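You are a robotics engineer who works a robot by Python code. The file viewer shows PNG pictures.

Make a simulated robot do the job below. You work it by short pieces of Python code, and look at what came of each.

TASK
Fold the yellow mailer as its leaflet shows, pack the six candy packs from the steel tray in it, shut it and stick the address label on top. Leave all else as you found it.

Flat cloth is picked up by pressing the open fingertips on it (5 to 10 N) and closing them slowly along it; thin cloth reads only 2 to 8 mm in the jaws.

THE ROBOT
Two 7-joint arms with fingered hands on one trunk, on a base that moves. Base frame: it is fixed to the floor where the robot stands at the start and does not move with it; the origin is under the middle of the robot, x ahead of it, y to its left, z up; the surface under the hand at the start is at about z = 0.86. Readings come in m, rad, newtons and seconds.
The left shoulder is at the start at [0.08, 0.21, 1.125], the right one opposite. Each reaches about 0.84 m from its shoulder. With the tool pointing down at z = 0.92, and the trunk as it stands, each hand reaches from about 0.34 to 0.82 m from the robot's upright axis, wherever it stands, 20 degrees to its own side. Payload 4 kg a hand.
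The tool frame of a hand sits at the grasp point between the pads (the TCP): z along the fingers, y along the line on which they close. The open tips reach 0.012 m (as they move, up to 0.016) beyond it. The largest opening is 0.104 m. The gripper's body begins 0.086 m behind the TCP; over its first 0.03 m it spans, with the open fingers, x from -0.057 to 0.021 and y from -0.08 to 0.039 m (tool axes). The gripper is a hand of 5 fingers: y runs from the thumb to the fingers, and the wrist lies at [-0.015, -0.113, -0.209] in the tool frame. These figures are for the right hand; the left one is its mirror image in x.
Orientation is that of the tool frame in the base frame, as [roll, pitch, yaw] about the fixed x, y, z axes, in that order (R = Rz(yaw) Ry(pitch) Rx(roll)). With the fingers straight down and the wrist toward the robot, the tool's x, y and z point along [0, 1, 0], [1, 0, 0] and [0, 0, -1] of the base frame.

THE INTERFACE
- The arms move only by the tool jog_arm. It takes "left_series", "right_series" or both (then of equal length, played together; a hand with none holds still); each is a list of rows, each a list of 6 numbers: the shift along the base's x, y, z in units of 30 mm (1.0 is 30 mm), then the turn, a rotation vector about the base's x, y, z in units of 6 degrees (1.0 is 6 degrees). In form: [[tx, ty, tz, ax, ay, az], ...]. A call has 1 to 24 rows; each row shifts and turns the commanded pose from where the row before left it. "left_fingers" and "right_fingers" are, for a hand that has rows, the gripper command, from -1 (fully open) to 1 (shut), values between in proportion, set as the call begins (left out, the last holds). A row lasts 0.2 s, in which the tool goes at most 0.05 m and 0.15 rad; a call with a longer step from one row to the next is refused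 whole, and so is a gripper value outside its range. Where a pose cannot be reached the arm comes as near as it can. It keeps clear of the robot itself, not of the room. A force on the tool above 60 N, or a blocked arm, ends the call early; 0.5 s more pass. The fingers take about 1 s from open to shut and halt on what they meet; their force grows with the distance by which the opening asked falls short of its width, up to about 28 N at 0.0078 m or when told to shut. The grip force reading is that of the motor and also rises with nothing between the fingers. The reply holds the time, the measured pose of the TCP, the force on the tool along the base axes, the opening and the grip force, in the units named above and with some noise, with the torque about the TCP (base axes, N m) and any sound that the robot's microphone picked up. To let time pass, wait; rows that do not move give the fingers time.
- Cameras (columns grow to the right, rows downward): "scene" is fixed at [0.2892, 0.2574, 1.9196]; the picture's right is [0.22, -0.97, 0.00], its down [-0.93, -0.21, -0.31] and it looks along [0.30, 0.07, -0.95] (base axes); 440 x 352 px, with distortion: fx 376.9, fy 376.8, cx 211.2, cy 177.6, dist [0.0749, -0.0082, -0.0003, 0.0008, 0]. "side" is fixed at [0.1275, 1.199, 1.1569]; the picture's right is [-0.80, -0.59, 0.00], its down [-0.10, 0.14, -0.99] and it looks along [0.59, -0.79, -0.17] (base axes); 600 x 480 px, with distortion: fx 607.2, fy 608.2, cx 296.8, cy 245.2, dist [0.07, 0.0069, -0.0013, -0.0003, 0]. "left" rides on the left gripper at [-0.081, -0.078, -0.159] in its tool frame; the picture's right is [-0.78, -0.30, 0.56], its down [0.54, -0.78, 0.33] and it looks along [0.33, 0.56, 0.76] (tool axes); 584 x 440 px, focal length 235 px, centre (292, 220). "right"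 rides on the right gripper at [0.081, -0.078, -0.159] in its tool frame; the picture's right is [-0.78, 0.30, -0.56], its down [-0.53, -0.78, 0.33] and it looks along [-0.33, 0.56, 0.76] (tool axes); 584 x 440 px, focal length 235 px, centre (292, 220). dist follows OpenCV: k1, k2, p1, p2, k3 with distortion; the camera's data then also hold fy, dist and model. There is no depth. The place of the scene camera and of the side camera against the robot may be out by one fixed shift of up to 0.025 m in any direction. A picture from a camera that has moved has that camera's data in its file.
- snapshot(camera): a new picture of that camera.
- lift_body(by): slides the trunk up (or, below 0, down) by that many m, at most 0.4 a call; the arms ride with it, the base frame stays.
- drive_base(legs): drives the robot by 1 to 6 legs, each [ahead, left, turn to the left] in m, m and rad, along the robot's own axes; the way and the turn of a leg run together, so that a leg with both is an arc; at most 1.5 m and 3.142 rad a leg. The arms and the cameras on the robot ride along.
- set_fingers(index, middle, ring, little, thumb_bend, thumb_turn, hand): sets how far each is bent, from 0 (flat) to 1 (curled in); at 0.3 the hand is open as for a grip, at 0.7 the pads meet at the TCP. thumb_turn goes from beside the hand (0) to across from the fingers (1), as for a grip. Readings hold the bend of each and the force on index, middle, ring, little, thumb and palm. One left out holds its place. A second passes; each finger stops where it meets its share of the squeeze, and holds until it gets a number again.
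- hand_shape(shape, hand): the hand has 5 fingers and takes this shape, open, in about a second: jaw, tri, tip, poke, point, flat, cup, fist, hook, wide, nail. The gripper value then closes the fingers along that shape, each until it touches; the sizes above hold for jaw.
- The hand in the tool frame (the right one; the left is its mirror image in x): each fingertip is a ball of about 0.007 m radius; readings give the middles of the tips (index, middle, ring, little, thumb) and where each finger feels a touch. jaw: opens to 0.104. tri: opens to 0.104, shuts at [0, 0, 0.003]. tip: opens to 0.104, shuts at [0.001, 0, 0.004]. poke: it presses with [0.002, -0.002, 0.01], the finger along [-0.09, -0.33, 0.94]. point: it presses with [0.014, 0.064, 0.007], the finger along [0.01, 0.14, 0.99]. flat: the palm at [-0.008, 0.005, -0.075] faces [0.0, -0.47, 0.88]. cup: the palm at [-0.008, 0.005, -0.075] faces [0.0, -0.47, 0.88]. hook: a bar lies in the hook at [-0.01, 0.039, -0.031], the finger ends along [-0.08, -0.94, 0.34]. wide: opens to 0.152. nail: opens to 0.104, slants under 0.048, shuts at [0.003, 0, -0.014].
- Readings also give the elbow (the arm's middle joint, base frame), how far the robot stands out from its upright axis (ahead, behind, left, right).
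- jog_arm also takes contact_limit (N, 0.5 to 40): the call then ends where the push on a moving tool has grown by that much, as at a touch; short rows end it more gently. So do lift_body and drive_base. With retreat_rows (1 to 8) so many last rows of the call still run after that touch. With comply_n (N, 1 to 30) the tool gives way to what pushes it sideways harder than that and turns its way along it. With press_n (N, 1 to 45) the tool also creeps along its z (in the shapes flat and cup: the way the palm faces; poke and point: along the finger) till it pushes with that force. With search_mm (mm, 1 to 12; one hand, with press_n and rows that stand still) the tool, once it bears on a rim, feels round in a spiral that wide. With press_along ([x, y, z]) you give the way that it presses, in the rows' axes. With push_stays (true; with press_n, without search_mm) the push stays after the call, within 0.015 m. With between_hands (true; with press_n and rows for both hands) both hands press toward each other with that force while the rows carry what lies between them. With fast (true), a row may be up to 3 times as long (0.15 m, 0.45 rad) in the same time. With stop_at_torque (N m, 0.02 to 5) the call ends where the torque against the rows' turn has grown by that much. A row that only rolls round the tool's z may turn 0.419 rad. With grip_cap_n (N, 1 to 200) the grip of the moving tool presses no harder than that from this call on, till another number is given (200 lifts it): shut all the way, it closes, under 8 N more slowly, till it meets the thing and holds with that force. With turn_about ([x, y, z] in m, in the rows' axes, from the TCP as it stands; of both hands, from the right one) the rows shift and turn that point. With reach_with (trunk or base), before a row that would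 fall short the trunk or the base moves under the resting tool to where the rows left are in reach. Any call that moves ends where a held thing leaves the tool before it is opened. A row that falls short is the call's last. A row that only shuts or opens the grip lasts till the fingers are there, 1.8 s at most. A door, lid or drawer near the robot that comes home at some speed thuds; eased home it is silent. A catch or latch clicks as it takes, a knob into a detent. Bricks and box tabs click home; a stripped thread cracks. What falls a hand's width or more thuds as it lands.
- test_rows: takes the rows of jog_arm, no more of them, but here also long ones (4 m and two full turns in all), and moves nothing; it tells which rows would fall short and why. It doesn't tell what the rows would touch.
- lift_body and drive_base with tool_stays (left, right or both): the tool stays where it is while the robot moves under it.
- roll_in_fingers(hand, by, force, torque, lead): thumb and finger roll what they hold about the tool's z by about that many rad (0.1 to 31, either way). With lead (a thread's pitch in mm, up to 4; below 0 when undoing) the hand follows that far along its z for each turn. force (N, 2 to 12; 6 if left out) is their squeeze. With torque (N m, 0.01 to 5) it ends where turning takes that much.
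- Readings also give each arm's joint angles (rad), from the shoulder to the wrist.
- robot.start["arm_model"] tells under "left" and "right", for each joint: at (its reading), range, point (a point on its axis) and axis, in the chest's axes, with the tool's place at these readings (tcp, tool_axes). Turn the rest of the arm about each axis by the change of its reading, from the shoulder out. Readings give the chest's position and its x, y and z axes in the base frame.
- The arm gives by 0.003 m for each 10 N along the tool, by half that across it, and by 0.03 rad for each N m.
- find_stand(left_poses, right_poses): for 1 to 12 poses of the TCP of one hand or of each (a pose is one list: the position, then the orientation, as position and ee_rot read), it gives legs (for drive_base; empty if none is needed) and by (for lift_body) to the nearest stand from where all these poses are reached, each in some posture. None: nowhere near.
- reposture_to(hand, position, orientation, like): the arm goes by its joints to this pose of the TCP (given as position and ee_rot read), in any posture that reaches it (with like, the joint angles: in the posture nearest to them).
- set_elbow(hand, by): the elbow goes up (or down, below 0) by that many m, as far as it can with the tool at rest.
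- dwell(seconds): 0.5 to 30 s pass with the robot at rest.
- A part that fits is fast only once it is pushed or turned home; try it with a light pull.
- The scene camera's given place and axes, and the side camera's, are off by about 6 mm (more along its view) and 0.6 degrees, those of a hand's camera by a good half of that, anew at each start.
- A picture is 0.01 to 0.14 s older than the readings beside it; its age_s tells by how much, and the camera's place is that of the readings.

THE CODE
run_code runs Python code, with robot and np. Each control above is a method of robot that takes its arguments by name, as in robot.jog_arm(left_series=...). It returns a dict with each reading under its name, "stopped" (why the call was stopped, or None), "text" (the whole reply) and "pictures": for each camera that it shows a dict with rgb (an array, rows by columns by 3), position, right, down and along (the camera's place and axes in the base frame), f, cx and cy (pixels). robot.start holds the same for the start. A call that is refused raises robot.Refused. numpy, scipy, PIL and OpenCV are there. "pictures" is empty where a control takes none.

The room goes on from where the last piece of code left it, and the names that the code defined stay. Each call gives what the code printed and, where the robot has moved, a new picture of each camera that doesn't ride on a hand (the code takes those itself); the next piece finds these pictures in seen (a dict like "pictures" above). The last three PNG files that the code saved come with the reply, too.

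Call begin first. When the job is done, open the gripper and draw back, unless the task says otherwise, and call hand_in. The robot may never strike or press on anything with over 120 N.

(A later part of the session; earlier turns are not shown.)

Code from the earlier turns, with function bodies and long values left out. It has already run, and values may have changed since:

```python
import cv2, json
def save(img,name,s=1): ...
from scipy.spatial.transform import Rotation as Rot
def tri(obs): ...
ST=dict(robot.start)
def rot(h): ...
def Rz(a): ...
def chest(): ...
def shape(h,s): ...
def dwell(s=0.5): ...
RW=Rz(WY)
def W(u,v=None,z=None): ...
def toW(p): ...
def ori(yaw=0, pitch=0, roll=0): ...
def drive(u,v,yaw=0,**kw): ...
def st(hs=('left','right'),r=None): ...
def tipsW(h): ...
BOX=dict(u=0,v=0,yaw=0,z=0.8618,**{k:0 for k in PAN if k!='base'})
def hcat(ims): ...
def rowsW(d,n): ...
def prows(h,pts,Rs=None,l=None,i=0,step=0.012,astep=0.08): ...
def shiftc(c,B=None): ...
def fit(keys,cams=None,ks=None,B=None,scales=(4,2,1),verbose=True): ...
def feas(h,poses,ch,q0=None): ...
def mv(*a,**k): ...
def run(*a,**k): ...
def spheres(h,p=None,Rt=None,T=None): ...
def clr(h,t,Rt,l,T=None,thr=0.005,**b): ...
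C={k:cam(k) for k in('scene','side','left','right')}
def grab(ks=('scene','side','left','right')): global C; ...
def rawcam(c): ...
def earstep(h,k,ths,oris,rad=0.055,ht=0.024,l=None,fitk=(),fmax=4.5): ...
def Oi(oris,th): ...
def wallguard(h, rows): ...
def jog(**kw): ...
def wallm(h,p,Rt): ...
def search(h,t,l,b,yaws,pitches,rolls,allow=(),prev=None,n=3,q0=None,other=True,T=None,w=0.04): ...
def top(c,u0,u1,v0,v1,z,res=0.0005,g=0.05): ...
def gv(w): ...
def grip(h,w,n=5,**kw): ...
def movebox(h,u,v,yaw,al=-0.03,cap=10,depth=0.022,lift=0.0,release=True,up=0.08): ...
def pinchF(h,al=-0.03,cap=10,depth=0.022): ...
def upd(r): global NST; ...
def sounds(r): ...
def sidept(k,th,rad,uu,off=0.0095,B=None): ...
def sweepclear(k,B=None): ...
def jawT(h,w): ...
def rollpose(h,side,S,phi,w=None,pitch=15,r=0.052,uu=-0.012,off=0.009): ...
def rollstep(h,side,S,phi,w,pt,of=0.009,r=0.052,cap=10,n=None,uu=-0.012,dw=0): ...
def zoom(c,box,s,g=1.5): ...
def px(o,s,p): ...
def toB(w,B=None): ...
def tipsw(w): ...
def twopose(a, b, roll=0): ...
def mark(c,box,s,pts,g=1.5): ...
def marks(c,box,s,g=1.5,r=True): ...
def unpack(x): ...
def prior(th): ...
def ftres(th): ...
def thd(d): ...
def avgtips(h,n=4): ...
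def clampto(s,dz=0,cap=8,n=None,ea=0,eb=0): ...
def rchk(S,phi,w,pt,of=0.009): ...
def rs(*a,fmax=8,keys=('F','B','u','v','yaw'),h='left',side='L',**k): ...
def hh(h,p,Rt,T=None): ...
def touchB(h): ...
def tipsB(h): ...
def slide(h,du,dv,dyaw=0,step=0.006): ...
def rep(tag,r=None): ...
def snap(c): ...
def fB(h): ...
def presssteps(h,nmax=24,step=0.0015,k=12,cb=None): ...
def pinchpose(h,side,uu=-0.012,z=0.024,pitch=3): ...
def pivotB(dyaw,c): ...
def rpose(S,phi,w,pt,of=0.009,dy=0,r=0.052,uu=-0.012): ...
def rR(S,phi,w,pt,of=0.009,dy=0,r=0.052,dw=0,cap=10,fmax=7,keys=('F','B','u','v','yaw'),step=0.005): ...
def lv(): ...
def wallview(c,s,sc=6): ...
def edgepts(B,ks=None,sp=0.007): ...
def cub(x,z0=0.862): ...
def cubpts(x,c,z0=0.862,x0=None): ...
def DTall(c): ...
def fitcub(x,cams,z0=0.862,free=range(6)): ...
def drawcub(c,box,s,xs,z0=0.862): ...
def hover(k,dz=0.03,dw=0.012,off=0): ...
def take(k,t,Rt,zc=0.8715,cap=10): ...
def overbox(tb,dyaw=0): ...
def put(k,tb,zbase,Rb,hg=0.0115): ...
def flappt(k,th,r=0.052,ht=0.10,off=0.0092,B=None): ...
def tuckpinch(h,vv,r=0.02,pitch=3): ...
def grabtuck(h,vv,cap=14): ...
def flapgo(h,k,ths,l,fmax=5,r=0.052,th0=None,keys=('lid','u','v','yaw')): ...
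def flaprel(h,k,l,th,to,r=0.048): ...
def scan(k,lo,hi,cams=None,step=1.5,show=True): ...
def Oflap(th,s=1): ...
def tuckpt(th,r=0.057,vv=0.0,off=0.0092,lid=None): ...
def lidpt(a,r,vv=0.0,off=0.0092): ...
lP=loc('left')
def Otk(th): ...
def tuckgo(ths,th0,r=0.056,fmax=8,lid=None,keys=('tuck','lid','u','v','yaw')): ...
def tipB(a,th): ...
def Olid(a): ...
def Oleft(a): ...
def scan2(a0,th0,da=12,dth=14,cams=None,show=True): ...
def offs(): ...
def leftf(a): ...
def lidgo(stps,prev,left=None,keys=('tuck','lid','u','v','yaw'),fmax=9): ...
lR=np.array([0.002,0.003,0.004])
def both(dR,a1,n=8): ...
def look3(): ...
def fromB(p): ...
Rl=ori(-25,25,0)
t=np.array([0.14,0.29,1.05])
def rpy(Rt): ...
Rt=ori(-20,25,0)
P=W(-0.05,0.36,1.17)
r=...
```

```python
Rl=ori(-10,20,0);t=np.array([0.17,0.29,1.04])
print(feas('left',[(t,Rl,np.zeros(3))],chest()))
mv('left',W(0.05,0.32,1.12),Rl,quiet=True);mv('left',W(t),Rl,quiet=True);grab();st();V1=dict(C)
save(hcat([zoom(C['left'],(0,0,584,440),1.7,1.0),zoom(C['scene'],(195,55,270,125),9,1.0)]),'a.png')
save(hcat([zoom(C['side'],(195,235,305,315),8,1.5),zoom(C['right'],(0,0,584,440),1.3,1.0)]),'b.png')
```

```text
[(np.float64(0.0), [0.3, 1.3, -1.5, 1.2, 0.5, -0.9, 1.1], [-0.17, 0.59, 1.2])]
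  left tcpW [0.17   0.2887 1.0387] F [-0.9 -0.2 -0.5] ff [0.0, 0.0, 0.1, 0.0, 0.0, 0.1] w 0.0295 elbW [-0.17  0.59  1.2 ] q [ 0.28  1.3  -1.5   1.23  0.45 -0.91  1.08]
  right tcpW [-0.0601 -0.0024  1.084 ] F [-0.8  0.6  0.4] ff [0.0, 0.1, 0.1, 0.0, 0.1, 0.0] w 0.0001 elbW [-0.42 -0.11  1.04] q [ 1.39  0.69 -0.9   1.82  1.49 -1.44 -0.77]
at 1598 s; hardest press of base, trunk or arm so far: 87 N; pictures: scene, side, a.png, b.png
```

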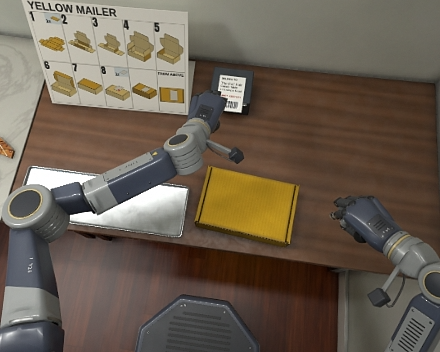

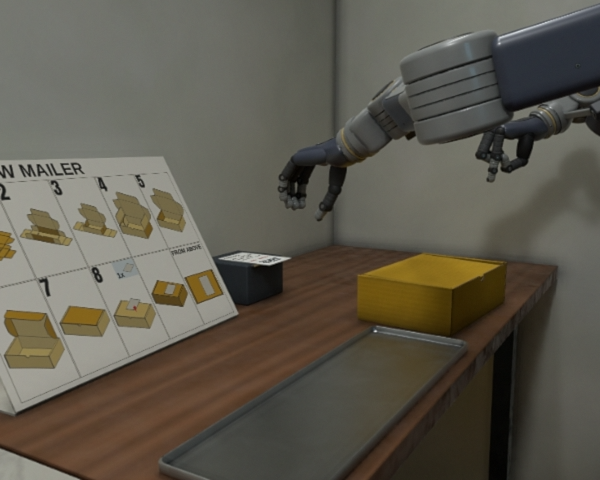

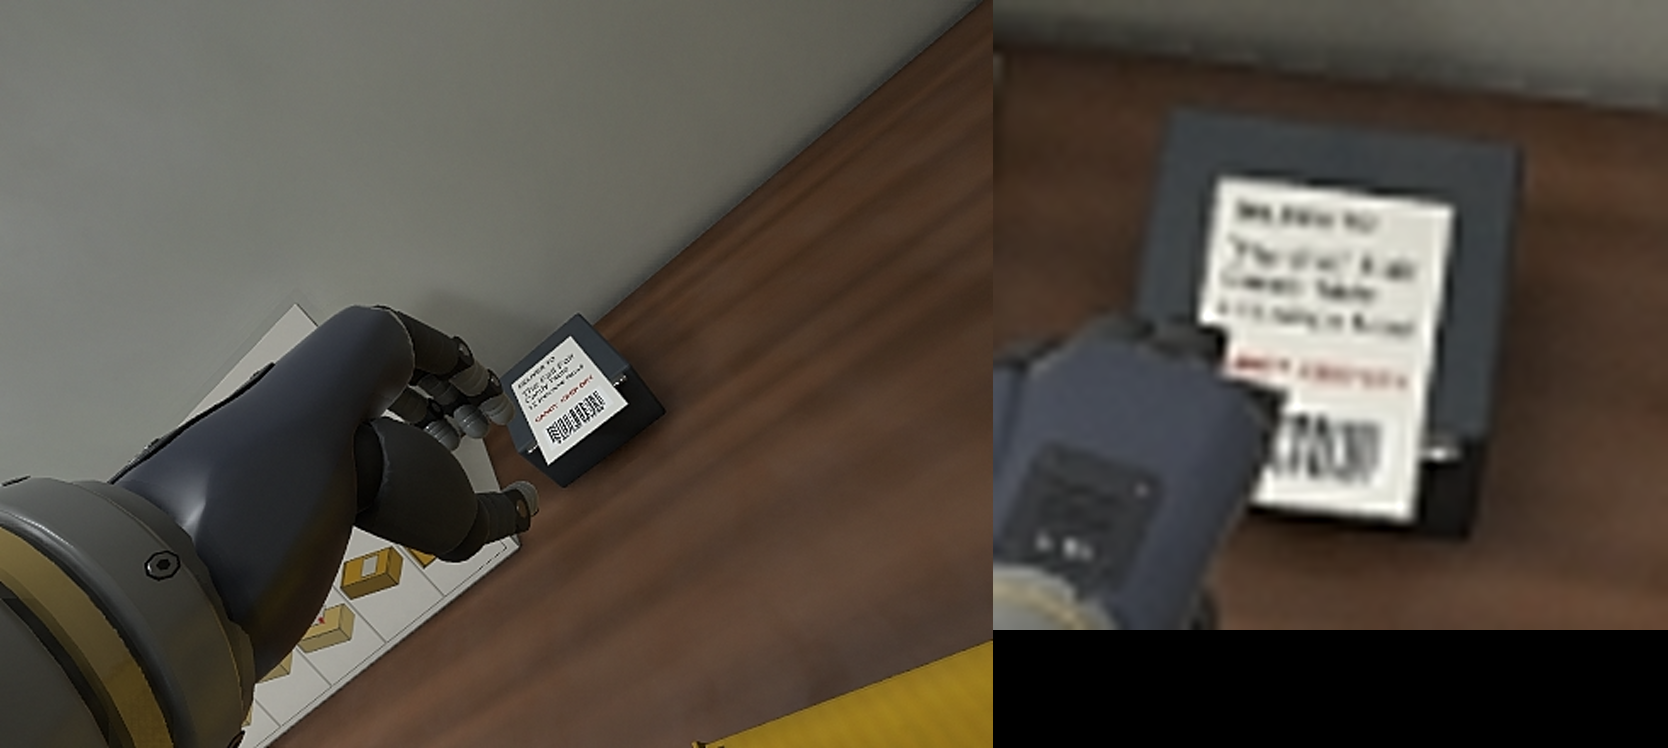

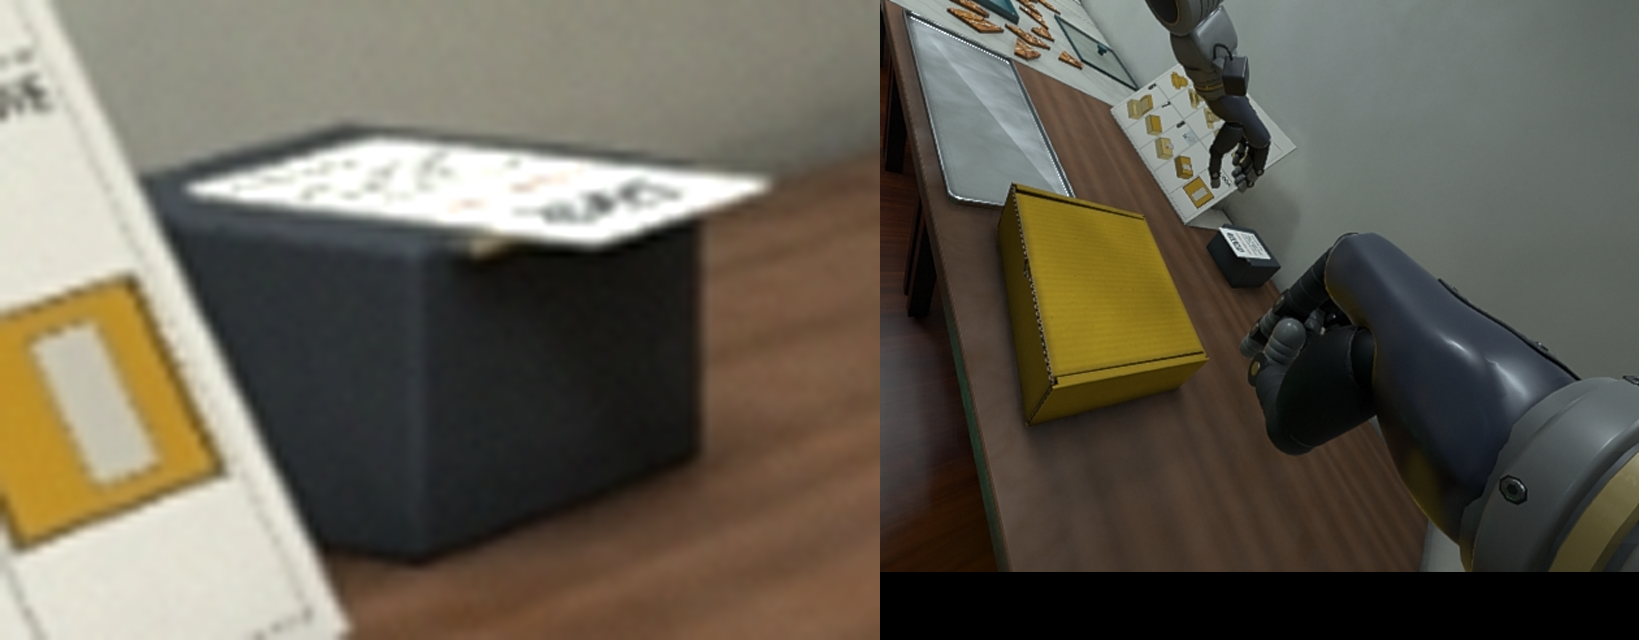

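```python
Rl=ori(-35,10,0);t=np.array([0.24,0.285,1.0])
print(feas('left',[(t,Rl,np.zeros(3))],chest()))
N_,P_,R_=spheres('left',W(t),Rl);print('min z',(P_[:,2]-R_).min(),'pts near leaflet',np.round(P_[(P_[:,0]>0.15)][:,1].max(),3),np.round(P_[P_[:,1]>0.33][:,0].max(),3))
save(hcat([zoom(V1['left'],(280,170,400,300),7,1.3),zoom(V1['side'],(90,245,245,345),6,1.1)]),'a.png')
```

```text
[(np.float64(0.0), [-0.0, 1.4, -1.4, 0.4, 1.6, -0.7, -0.4], [-0.15, 0.51, 1.22])]
min z 0.9857659950229931 pts near leaflet 0.366 0.254
at 1598 s; hardest press of base, trunk or arm so far: 87 N; pictures: a.png
```

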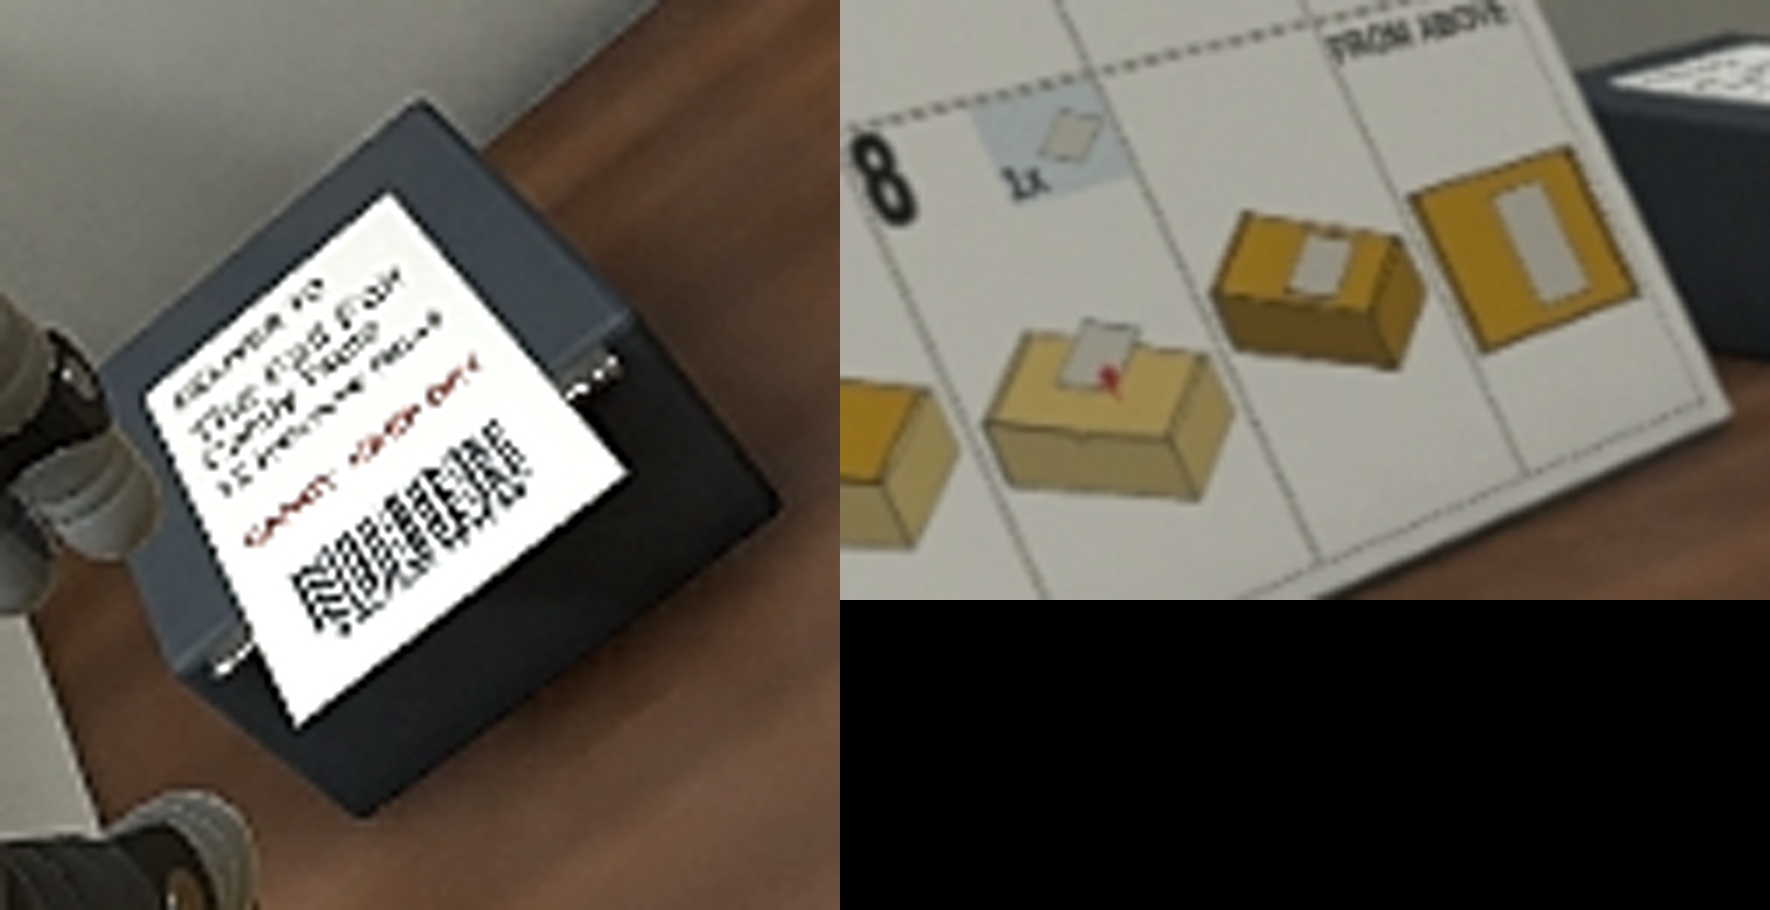

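```python
Rl=ori(0,8,0);t=np.array([0.155,0.555,0.935])
print(feas('left',[(np.array([0.10,0.40,1.05]),Rl,np.zeros(3)),(np.array([0.12,0.555,1.0]),Rl,np.zeros(3)),(t,Rl,np.zeros(3))],chest()))
N_,P_,R_=spheres('left',W(t),Rl);print('max u',(P_[:,0]+R_).max(),P_[np.argmax(P_[:,0]+R_)])
mv('left',W(0.10,0.33,1.06),Rl,quiet=True);mv('left',W(0.11,0.555,1.02),Rl,quiet=True);mv('left',W(0.145,0.555,0.94),Rl,quiet=True,step=0.015)
grab();V2=dict(C);st(('left',))
save(zoom(C['left'],(0,0,584,440),2.5,1.3),'a.png')
```

```text
[(np.float64(0.0), [0.6, 1.3, -1.5, 1.5, 0.7, -1.2, 1.0], [-0.21, 0.67, 1.21]), (np.float64(0.1), [0.9, 1.3, -1.5, 1.4, 0.8, -0.9, 0.7], [-0.28, 0.73, 1.19]), (np.float64(0.0), [0.8, 1.2, -1.6, 1.1, 0.8, -0.7, 0.6], [-0.26, 0.7, 1.17])]
max u 0.20169744909692786 [0.19119745 0.56504704 0.98334666]
  left tcpW [0.1456 0.5566 0.9378] F [0.7 0.6 0.1] ff [0.0, 0.0, 0.1, 0.0, 0.1, 0.0] w 0.0295 elbW [-0.26  0.71  1.16] q [ 0.82  1.18 -1.56  1.21  0.76 -0.74  0.62]
at 1602 s; hardest press of base, trunk or arm so far: 87 N; pictures: scene, side, a.png
```

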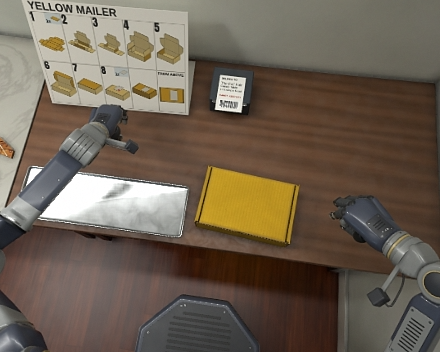

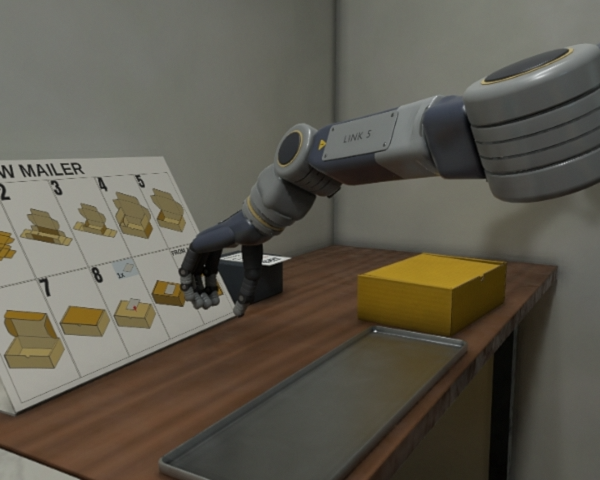

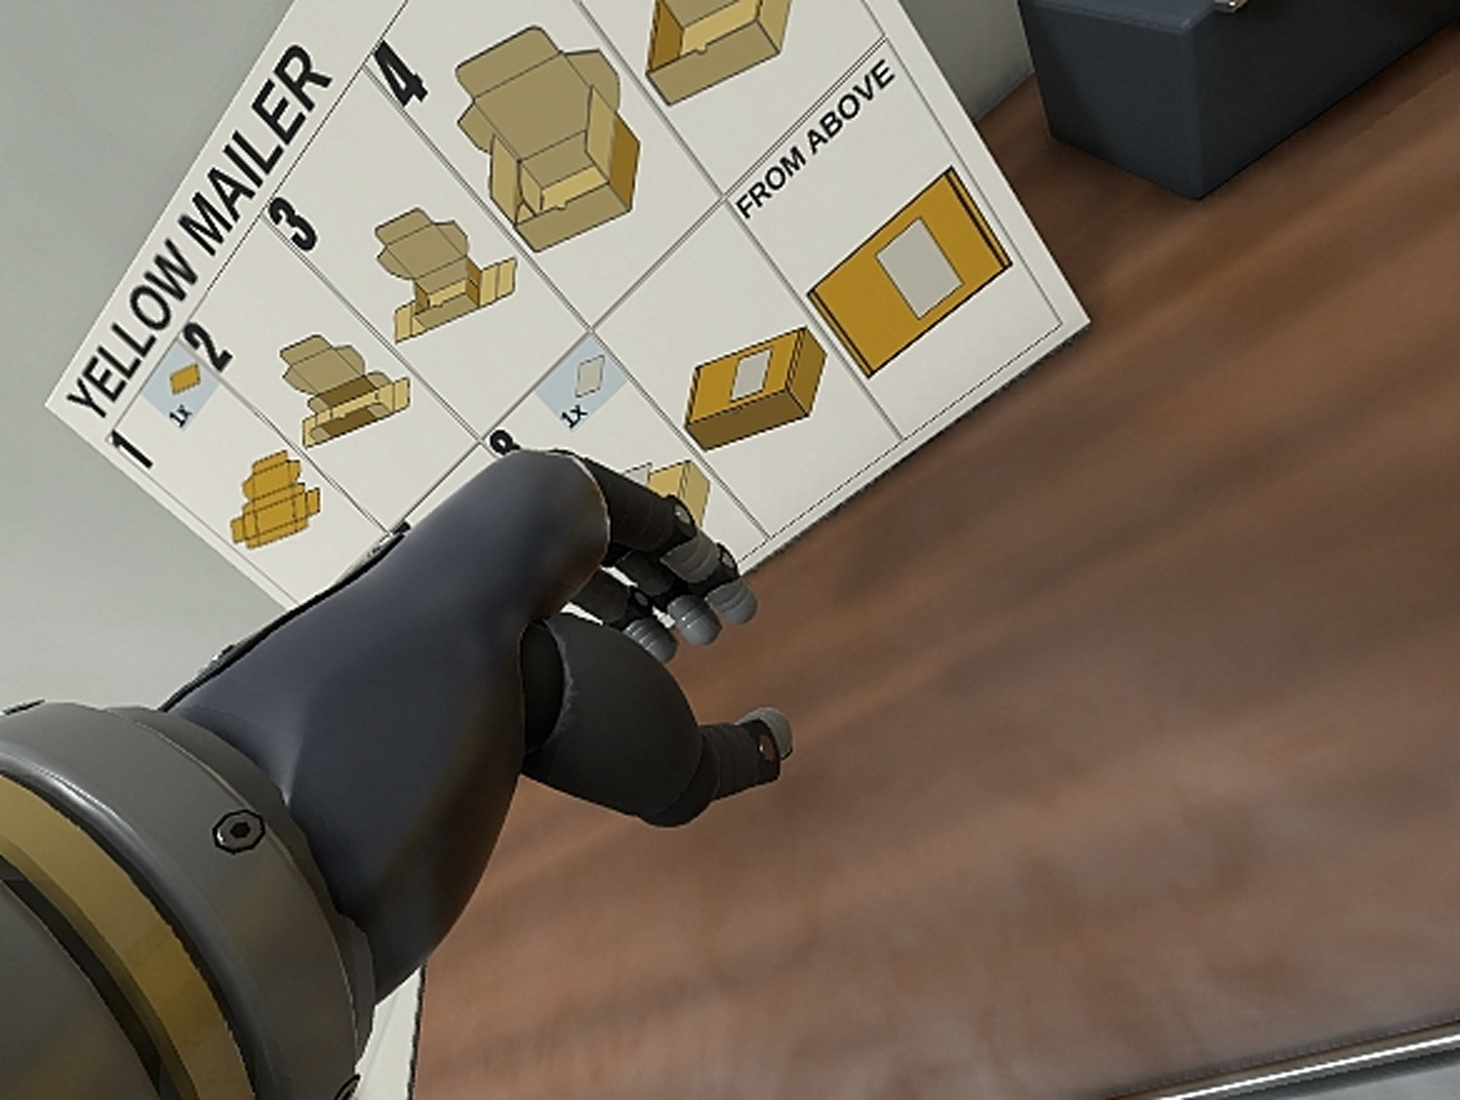

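```python
mv('left',W(0.145,0.63,0.94),Rl,quiet=True,step=0.02);grab(('left',));V3=dict(C)
mv('left',W(0.09,0.50,1.05),Rl,quiet=True)
def rect(c,quad,s0=2.5,size=(900,700),pad=0):
    q=np.float32([px((0,0),s0,p) for p in quad]);Wd,H=size
    M_=cv2.getPerspectiveTransform(q,np.float32([[pad,0],[Wd,0],[Wd,H],[pad,H]]))
    return cv2.warpPerspective(np.clip(c['rgb']*1.25,0,255).astype(np.uint8),M_,size,flags=cv2.INTER_CUBIC)
save(rect(V2['left'],[(592,330),(886,40),(1062,323),(768,538)],size=(1200,900)),'a.png')
save(zoom(V3['left'],(200,20,460,260),5,1.25),'b.png')
```

```text
at 1606 s; hardest press of base, trunk or arm so far: 87 N; pictures: scene, side, a.png, b.png
```

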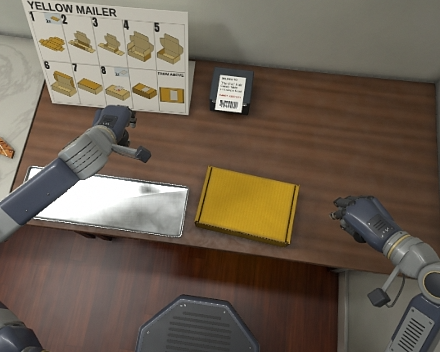

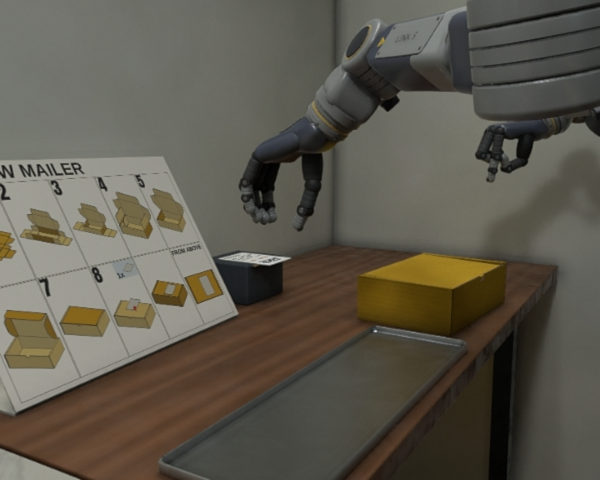

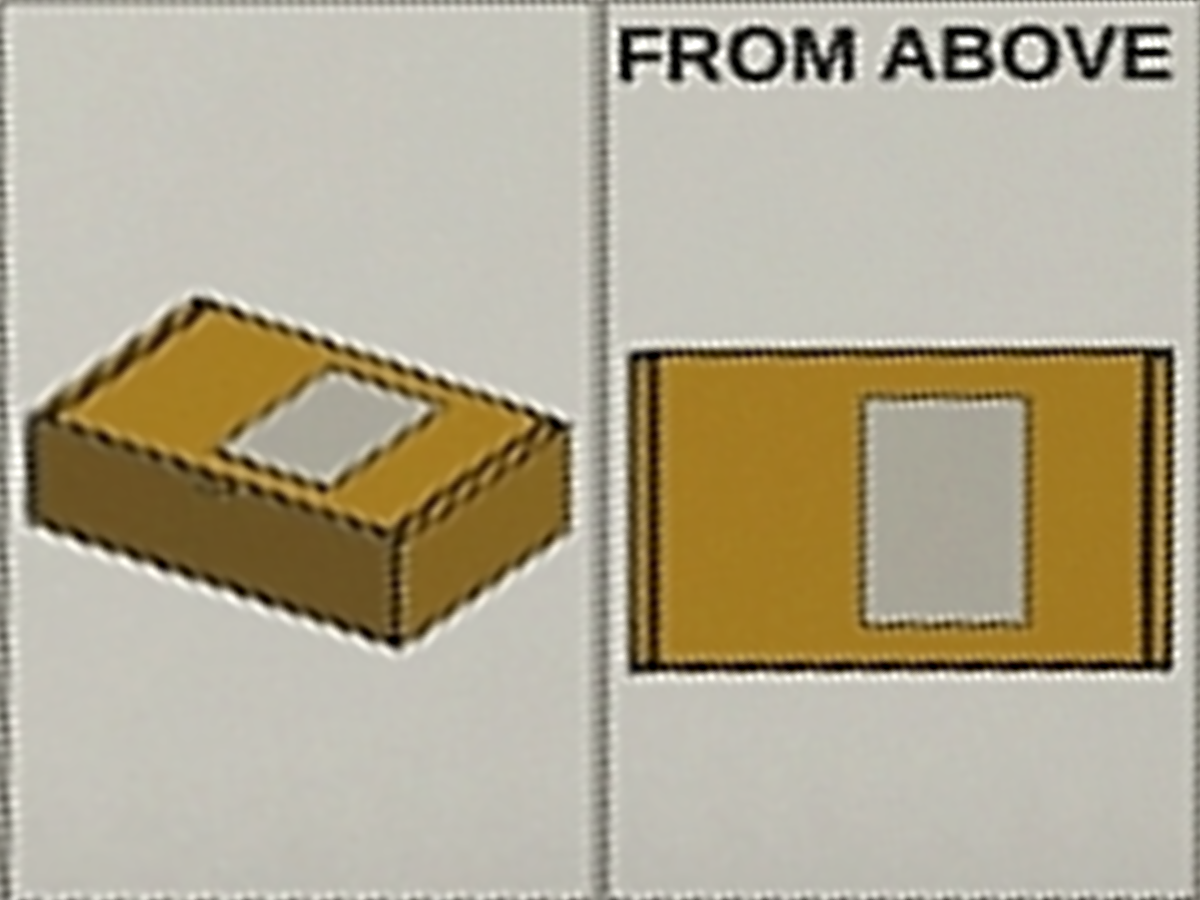

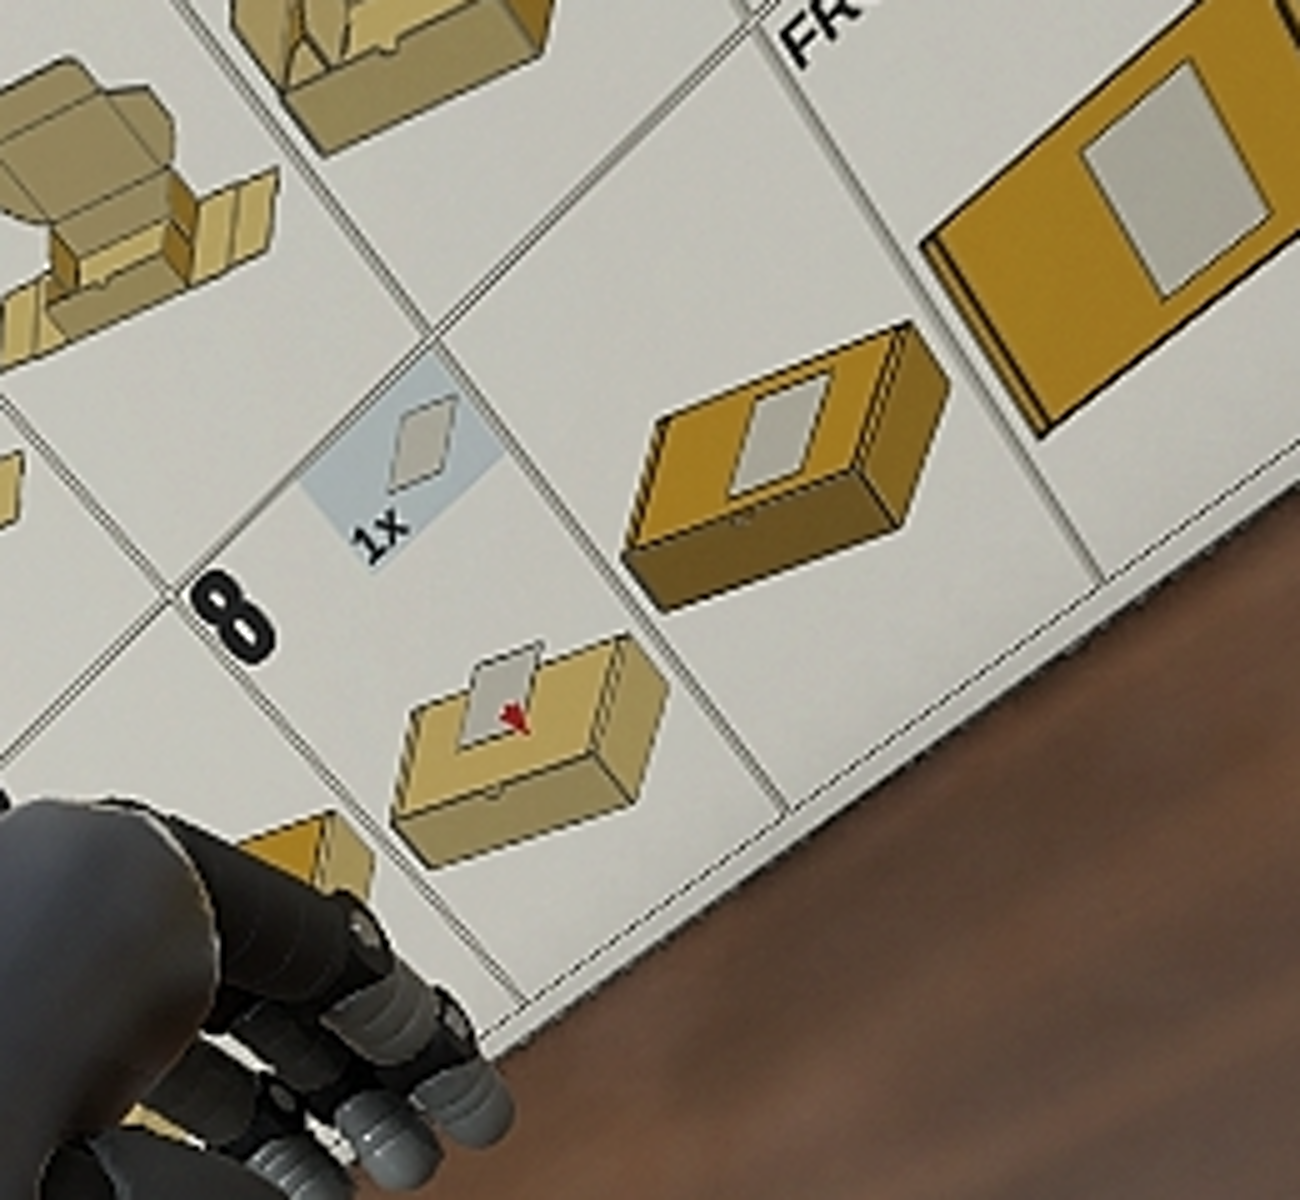

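```python
cL,cS,cC=[shiftc(V1[k]) for k in('left','side','scene')]
L_=lambda p:(cL,*px((280,170),7,p));S_=lambda p:(cS,*px((195,235),8,p));C_=lambda p:(cC,*px((195,55),9,(p[0]-993,p[1])))
obs={'FR':[L_((388,193)),S_((378,138)),C_((1452,206))],'NR':[L_((628,470)),S_((772,183)),C_((1412,520))],'NL':[L_((297,727)),S_((600,245))],'FL':[L_((146,399)),S_((185,190)),C_((1219,179))],
'dispTopFL':[L_((176,668)),S_((415,250))],'dispBotFL':[L_((360,818)),S_((415,560))],'dispBotFR':[L_((780,508)),S_((700,458)),C_((1470,538))],'dispTopBR':[L_((422,98)),S_((345,124)),C_((1521,150))],'dispTopFR':[L_((636,315)),C_((1487,436))],'barL':[L_((217,672)),S_((478,250))],'barR':[L_((620,362)),C_((1455,455))]}
LB={}
for k,o in obs.items():
    p,e=tri(o);LB[k]=toW(p);print(k,np.round(LB[k],4),[a.tolist() for a in e])
for a,b in(('FR','NR'),('FL','NL'),('FL','FR'),('NL','NR')):
    d=LB[a]-LB[b];print(a,b,np.round(np.linalg.norm(d),4),np.round(np.degrees(np.arctan2(d[1],d[0])),1))
```

```text
FR [0.3541 0.2269 0.9373] [[-1.0, -1.0], [-0.1, 0.5], [0.1, 0.6]]
NR [0.2399 0.2267 0.937 ] [[-1.5, -1.0], [0.0, 0.4], [0.2, 0.6]]
NL [0.2377 0.3029 0.936 ] [[-0.3, -0.2], [0.2, 0.2]]
FL [0.3542 0.3035 0.9367] [[-1.2, -1.1], [-0.4, 0.6], [0.2, 0.9]]
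dispTopFL [0.2733 0.3225 0.9342] [[-0.6, -0.5], [0.4, 0.5]]
dispBotFL [0.2733 0.3233 0.8633] [[-1.0, -0.7], [0.8, 0.7]]
dispBotFR [0.2739 0.2065 0.8627] [[-0.9, -1.0], [-0.2, 0.2], [0.0, 0.7]]
dispTopBR [0.3791 0.2063 0.9353] [[-1.2, -0.7], [-0.0, 0.6], [0.3, 0.6]]
dispTopFR [0.2822 0.2058 0.9227] [[-0.5, 0.3], [0.3, 0.1]]
barL [0.2632 0.3138 0.9345] [[-0.1, -0.1], [0.1, 0.1]]
barR [0.2736 0.2149 0.9235] [[-0.8, 0.5], [0.4, 0.1]]
FR NR 0.1142 0.1
FL NL 0.1165 0.3
FL FR 0.0766 89.9
NL NR 0.0762 91.7
at 1606 s; hardest press of base, trunk or arm so far: 87 N; pictures: none, as the robot has not moved
```

```python
mv('left',W(0.10,0.36,1.06),ori(-15,30,0),quiet=True)
shape('left','tri');grip('left',0.024,6,grip_cap_n=8);print(np.array(ST['left_fingertips']),ST['left_gripper_width'],ST['left_finger bends'] if 'left_finger bends' in ST else [k for k in ST if 'left' in k])
grab();BOX['lid']=91.5;fit(['u','v','yaw'])
tp=np.array([0.255,0.260,0.9355])
for yaw in(-10,-15,-20,-25):
  for p in (48,52,56):
    Rt=ori(yaw,p,0);wr=toW(W(tp)+Rt@np.array([0.015,-0.113,-0.209]))
    print(yaw,p,np.round(wr,3),clr('left',tp,Rt,np.zeros(3),thr=0.04)[:5],feas('left',[(tp,Rt,np.zeros(3))],chest())[0][1:])
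```

```text
[[-0.0094  0.0184  0.0038]
 [ 0.0089  0.0192  0.004 ]
 [ 0.0245 -0.0066 -0.0543]
 [ 0.0358 -0.0079 -0.0618]
 [ 0.0002 -0.02    0.0032]] 0.0251 ['left_position', 'left_ee_rot', 'left_ft_force', 'left_moment', 'left_gripper_width', 'left_grasp_force', 'left_shape', 'left_bend', 'left_finger forces', 'left_fingertips', 'left_joint angles', 'left_elbow', 'trunk travel left (down, up)', "left joints allow a turn about the tool's z of", 'left_mean force', 'stopped in row 13 (left hand)', 'left_touch', 'stopped in row 11 (left hand)', 'stopped in row 7 (left hand)', 'stopped in row 8 (left hand)', 'left_still pressing with', 'stopped in row 6 (left hand)', 'stopped in row 9 (left hand)', 'stopped in row 12 (left hand)', 'stopped in row 14 (left hand)', 'stopped in row 10 (left hand)']
{'u': -0.02, 'v': 0.1808, 'yaw': -5.3} med px 0.51
-10 48 [0.03  0.315 0.991] [(16, 'TL', 'wrist'), (18, 'SL', 'wrist'), (21, 'B', 'wrist'), (21, 'IL', 'wrist'), (21, 'lid', 'wrist')] ([-0.1, 0.9, -1.1, 0.4, -1.3, -0.5, 2.3], [-0.2, 0.48, 1.09])
-10 52 [0.027 0.315 0.975] [(1, 'TL', 'wrist'), (2, 'SL', 'wrist'), (7, 'IL', 'wrist'), (8, 'B', 'wrist'), (8, 'lid', 'wrist')] ([-0.2, 0.9, -1.1, 0.4, -1.5, -0.6, 2.5], [-0.2, 0.47, 1.09])
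-10 56 [0.025 0.316 0.959] [(-13, 'SL', 'wrist'), (-13, 'TL', 'wrist'), (-6, 'eBL', 'wrist'), (-5, 'IL', 'wrist'), (-4, 'B', 'wrist')] ([-0.2, 0.9, -1.2, 0.3, -1.6, -0.6, 2.7], [-0.2, 0.46, 1.09])
-15 48 [0.036 0.334 0.991] [(24, 'TL', 'wrist'), (25, 'SL', 'wrist'), (26, 'lid', 'cam'), (27, 'B', 'wrist'), (28, 'B', 'cam')] ([-0.1, 0.9, -1.0, 0.5, -1.6, -0.4, 2.5], [-0.21, 0.48, 1.09])
-15 52 [0.033 0.335 0.975] [(12, 'TL', 'wrist'), (13, 'SL', 'wrist'), (13, 'lid', 'cam'), (16, 'B', 'cam'), (16, 'B', 'wrist')] ([-0.1, 0.9, -1.1, 0.4, -1.7, -0.5, 2.7], [-0.21, 0.48, 1.09])
-15 56 [0.03  0.336 0.959] [(0, 'lid', 'cam'), (2, 'SL', 'wrist'), (2, 'TL', 'wrist'), (4, 'B', 'cam'), (6, 'B', 'wrist')] ([-0.2, 0.9, -1.1, 0.3, -1.8, -0.6, 2.8], [-0.2, 0.47, 1.09])
-20 48 [0.043 0.353 0.991] [(26, 'lid', 'cam'), (28, 'B', 'cam'), (33, 'SL', 'wrist'), (33, 'TL', 'wrist'), (36, 'B', 'wrist')] ([-0.4, 0.9, 0.6, 0.4, -1.2, 0.3, 0.6], [-0.24, 0.39, 1.07])
-20 52 [0.04  0.354 0.975] [(13, 'lid', 'cam'), (17, 'B', 'cam'), (23, 'SL', 'wrist'), (23, 'TL', 'wrist'), (25, 'lid', 'camarm')] ([-0.1, 0.9, -1.1, 0.4, -2.0, -0.4, 2.9], [-0.2, 0.49, 1.09])
-20 56 [0.038 0.355 0.959] [(0, 'lid', 'cam'), (6, 'B', 'cam'), (12, 'lid', 'camarm'), (15, 'SL', 'wrist'), (15, 'TL', 'wrist')] ([-0.1, 1.0, -1.6, 0.3, -1.6, -0.6, 3.0], [-0.19, 0.48, 1.11])
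-25 48 [0.052 0.371 0.991] [(26, 'lid', 'cam'), (29, 'B', 'cam'), (34, 'TL', 'cam'), (35, 'IL', 'cam'), (35, 'dL', 'cam')] ([-0.2, 0.9, 0.1, 0.4, -0.8, 0.3, 0.7], [-0.23, 0.44, 1.07])
-25 52 [0.049 0.373 0.975] [(13, 'lid', 'cam'), (18, 'B', 'cam'), (23, 'TL', 'cam'), (24, 'IL', 'cam'), (24, 'dL', 'cam')] ([-0.3, 0.9, 0.2, 0.3, -0.8, 0.4, 0.5], [-0.23, 0.43, 1.07])
-25 56 [0.047 0.374 0.959] [(0, 'lid', 'cam'), (7, 'B', 'cam'), (12, 'lid', 'camarm'), (14, 'IL', 'cam'), (14, 'TL', 'cam')] ([-0.3, 0.9, 0.3, 0.2, -0.7, 0.6, 0.4], [-0.23, 0.42, 1.08])
at 1612 s; hardest press of base, trunk or arm so far: 87 N; pictures: scene, side
```

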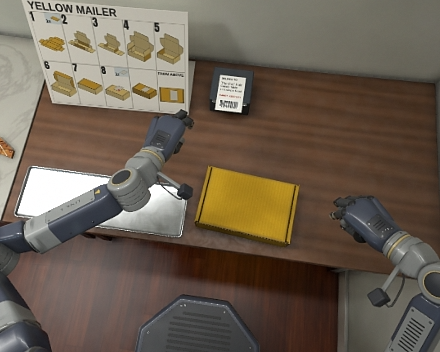

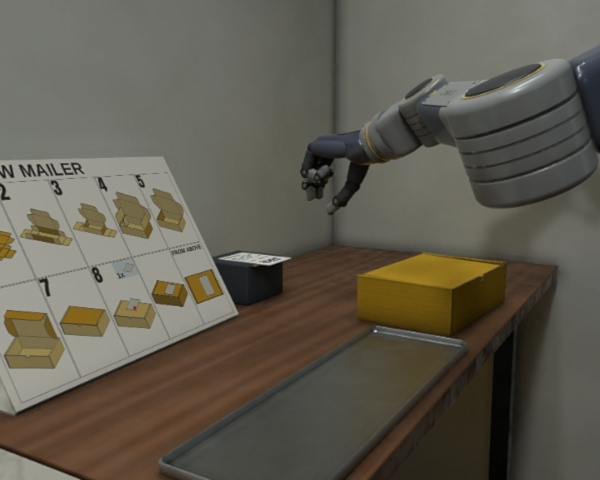

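```python
ch=chest();print(ch, ST['trunk travel left (down, up)'],[ (k,ST[k]) for k in ST if 'stands out' in k or 'ahead' in k])
import copy
def chs(du=0,dv=0,dz=0):
    c=copy.deepcopy(chest());c=list(c)
    for i,a in enumerate(c):
        if np.shape(a)==(3,): c[i]=np.array(a)+RW@np.array([du,dv,dz]);break
    return tuple(c)
Rk_=ori(-17,48,0);z3=np.zeros(3)
for d in [(0,0,0),(0,0,-0.08),(0,0.06,-0.08),(0.03,0.06,-0.05),(0.04,0.1,0)]:
    print(d,[f[1:] for f in feas('left',[(tp+[-0.06,0.02,0.05],Rk_,z3),(tp,Rk_,z3),(tp+[-0.02,0,0.08],Rk_,z3),(np.array([-0.06,0.16,1.03]),ori(-22,60,0),z3),(np.array([-0.06,0.16,0.965]),ori(-22,72,0),z3)],chs(*d))])
```

```text
(array([0.033 , 0.2948, 1.2778]), array([[ 9.953e-01, -9.720e-02,  2.400e-03],
       [ 9.720e-02,  9.953e-01, -2.000e-04],
       [-2.300e-03,  4.000e-04,  1.000e+00]])) [-0.652, 0.188] [('stands out', [0.661, 0.27, 0.477, 0.485])]
(0, 0, 0) [([0.3, 0.7, -1.1, 1.1, -0.9, -0.4, 1.6], [-0.25, 0.56, 1.05]), ([-0.1, 0.9, -1.0, 0.5, -1.7, -0.3, 2.6], [-0.21, 0.49, 1.09]), ([0.1, 0.8, -0.9, 0.9, -0.8, -0.3, 1.4], [-0.23, 0.52, 1.07]), ([0.1, 0.0, -1.1, 1.7, -1.6, -0.6, 1.5], [-0.44, 0.51, 0.98]), ([0.1, 0.0, -1.1, 1.3, -2.3, -0.8, 2.3], [-0.44, 0.51, 0.98])]
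(0, 0, -0.08) [([0.3, 0.9, -1.3, 1.2, -0.4, -0.5, 1.3], [-0.22, 0.59, 1.02]), ([0.1, 0.9, -1.0, 0.8, -0.9, -0.3, 1.7], [-0.2, 0.52, 1.01]), ([0.2, 1.1, -1.2, 1.1, -0.3, -0.5, 1.3], [-0.19, 0.56, 1.05]), ([0.3, 0.5, -1.5, 1.9, -1.0, -1.0, 1.3], [-0.31, 0.54, 0.93]), ([0.4, 0.4, -1.7, 1.6, -1.7, -1.0, 1.9], [-0.35, 0.55, 0.92])]
(0, 0.06, -0.08) [([0.2, 1.0, -1.3, 1.1, -0.5, -0.6, 1.4], [-0.2, 0.61, 1.03]), ([-0.1, 1.0, -1.1, 0.6, -0.9, -0.4, 1.9], [-0.18, 0.54, 1.04]), ([0.0, 1.1, -1.2, 0.9, -0.4, -0.5, 1.4], [-0.18, 0.57, 1.05]), ([-0.1, 0.6, -1.4, 1.7, -1.0, -1.2, 1.4], [-0.26, 0.55, 0.96]), ([-0.0, 0.5, -1.5, 1.4, -1.4, -1.2, 1.9], [-0.29, 0.56, 0.94])]
(0.03, 0.06, -0.05) [([0.2, 0.9, -1.3, 1.2, -0.6, -0.6, 1.5], [-0.19, 0.61, 1.04]), ([-0.1, 1.0, -1.2, 0.7, -1.0, -0.5, 1.9], [-0.17, 0.55, 1.05]), ([0.1, 1.0, -1.2, 1.0, -0.5, -0.6, 1.4], [-0.16, 0.58, 1.06]), ([-0.1, 0.5, -1.4, 1.7, -1.1, -1.2, 1.4], [-0.26, 0.56, 0.97]), ([-0.1, 0.5, -1.6, 1.4, -1.5, -1.2, 1.9], [-0.28, 0.56, 0.96])]
(0.04, 0.1, 0) [([0.0, 0.8, -1.3, 1.0, -0.8, -0.7, 1.7], [-0.18, 0.62, 1.07]), ([-0.3, 1.0, -1.3, 0.4, -1.2, -0.5, 2.3], [-0.16, 0.54, 1.1]), ([-0.1, 0.9, -1.1, 0.9, -0.8, -0.6, 1.7], [-0.16, 0.58, 1.09]), ([-0.3, 0.5, -1.3, 1.4, -1.2, -1.2, 1.6], [-0.25, 0.56, 1.02]), ([-0.4, 0.5, -1.4, 1.0, -1.5, -1.4, 2.1], [-0.26, 0.55, 1.02])]
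at 1612 s; hardest press of base, trunk or arm so far: 87 N; pictures: none, as the robot has not moved
```

```python
mv('left',W(0.06,0.33,1.10),ori(-17,40,0),quiet=True)
mv('right',W(-0.08,-0.04,1.13),quiet=True)
drive(-0.487,0.33,0);upd(robot.lift_body(by=-0.05));print(chest()[0]);st()
grab();fit(['ou','ov']);fit(['u','v','yaw','ou','ov'])
Rk_=ori(-17,48,0);fw=Rz(-17)@np.array([1,0,0])
pre=tp-0.05*fw+[0,0,0.003]
mv('left',W(pre+[-0.02,0.006,0.05]),Rk_,quiet=True,step=0.02);mv('left',W(pre),Rk_,quiet=True,step=0.008);dwell(0.5)
grab();st(('left',));print(np.round(tipsW('left'),4));V4=dict(C)
save(hcat([marks(C['left'],(230,130,430,330),4.5,1.2),marks(C['side'],(205,205,385,335),5,1.6)]),'a.png')
save(hcat([marks(C['scene'],(170,55,290,185),6,1.2),zoom(C['right'],(100,60,400,300),3,1.5)]),'b.png')
```

```text
base [-0.485  0.334  0.015] None
[0.0573 0.3472 1.2292]
  left tcpW [0.0895 0.3784 1.0524] F [-0.2  0.9  0.1] ff [0.0, 0.0, 0.0, 0.0, 0.1, 0.1] w 0.0251 elbW [-0.23  0.73  1.07] q [ 0.75  1.03 -1.55  1.91 -0.06 -0.91  1.14]
  right tcpW [-0.0516  0.0086  1.0807] F [ 0.5  0.1 -0.6] ff [0.0, 0.0, 0.0, 0.0, 0.0, 0.0] w 0.0001 elbW [-0.39 -0.09  1.02] q [ 1.42  0.82 -0.78  1.79  1.63 -1.55 -0.73]
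{'ou': 0.0055, 'ov': -0.0053} med px 0.54
{'u': -0.0193, 'v': 0.179, 'yaw': -5.4, 'ou': 0.0062, 'ov': -0.0072} med px 0.49
  left tcpW [0.2087 0.2741 0.9389] F [-1.   0.3 -0.2] ff [0.1, 0.0, 0.1, 0.1, 0.1, 0.0] w 0.0251 elbW [-0.19  0.6   1.03] q [ 0.16  0.85 -1.31  1.07 -0.81 -0.57  1.7 ]
[[0.2205 0.2607 0.95  ]
 [0.2265 0.278  0.9505]
 [0.1732 0.3107 0.9704]
 [0.1704 0.3234 0.9744]
 [0.1983 0.2776 0.9219]]
at 1622 s; hardest press of base, trunk or arm so far: 87 N; pictures: scene, side, a.png, b.png
```

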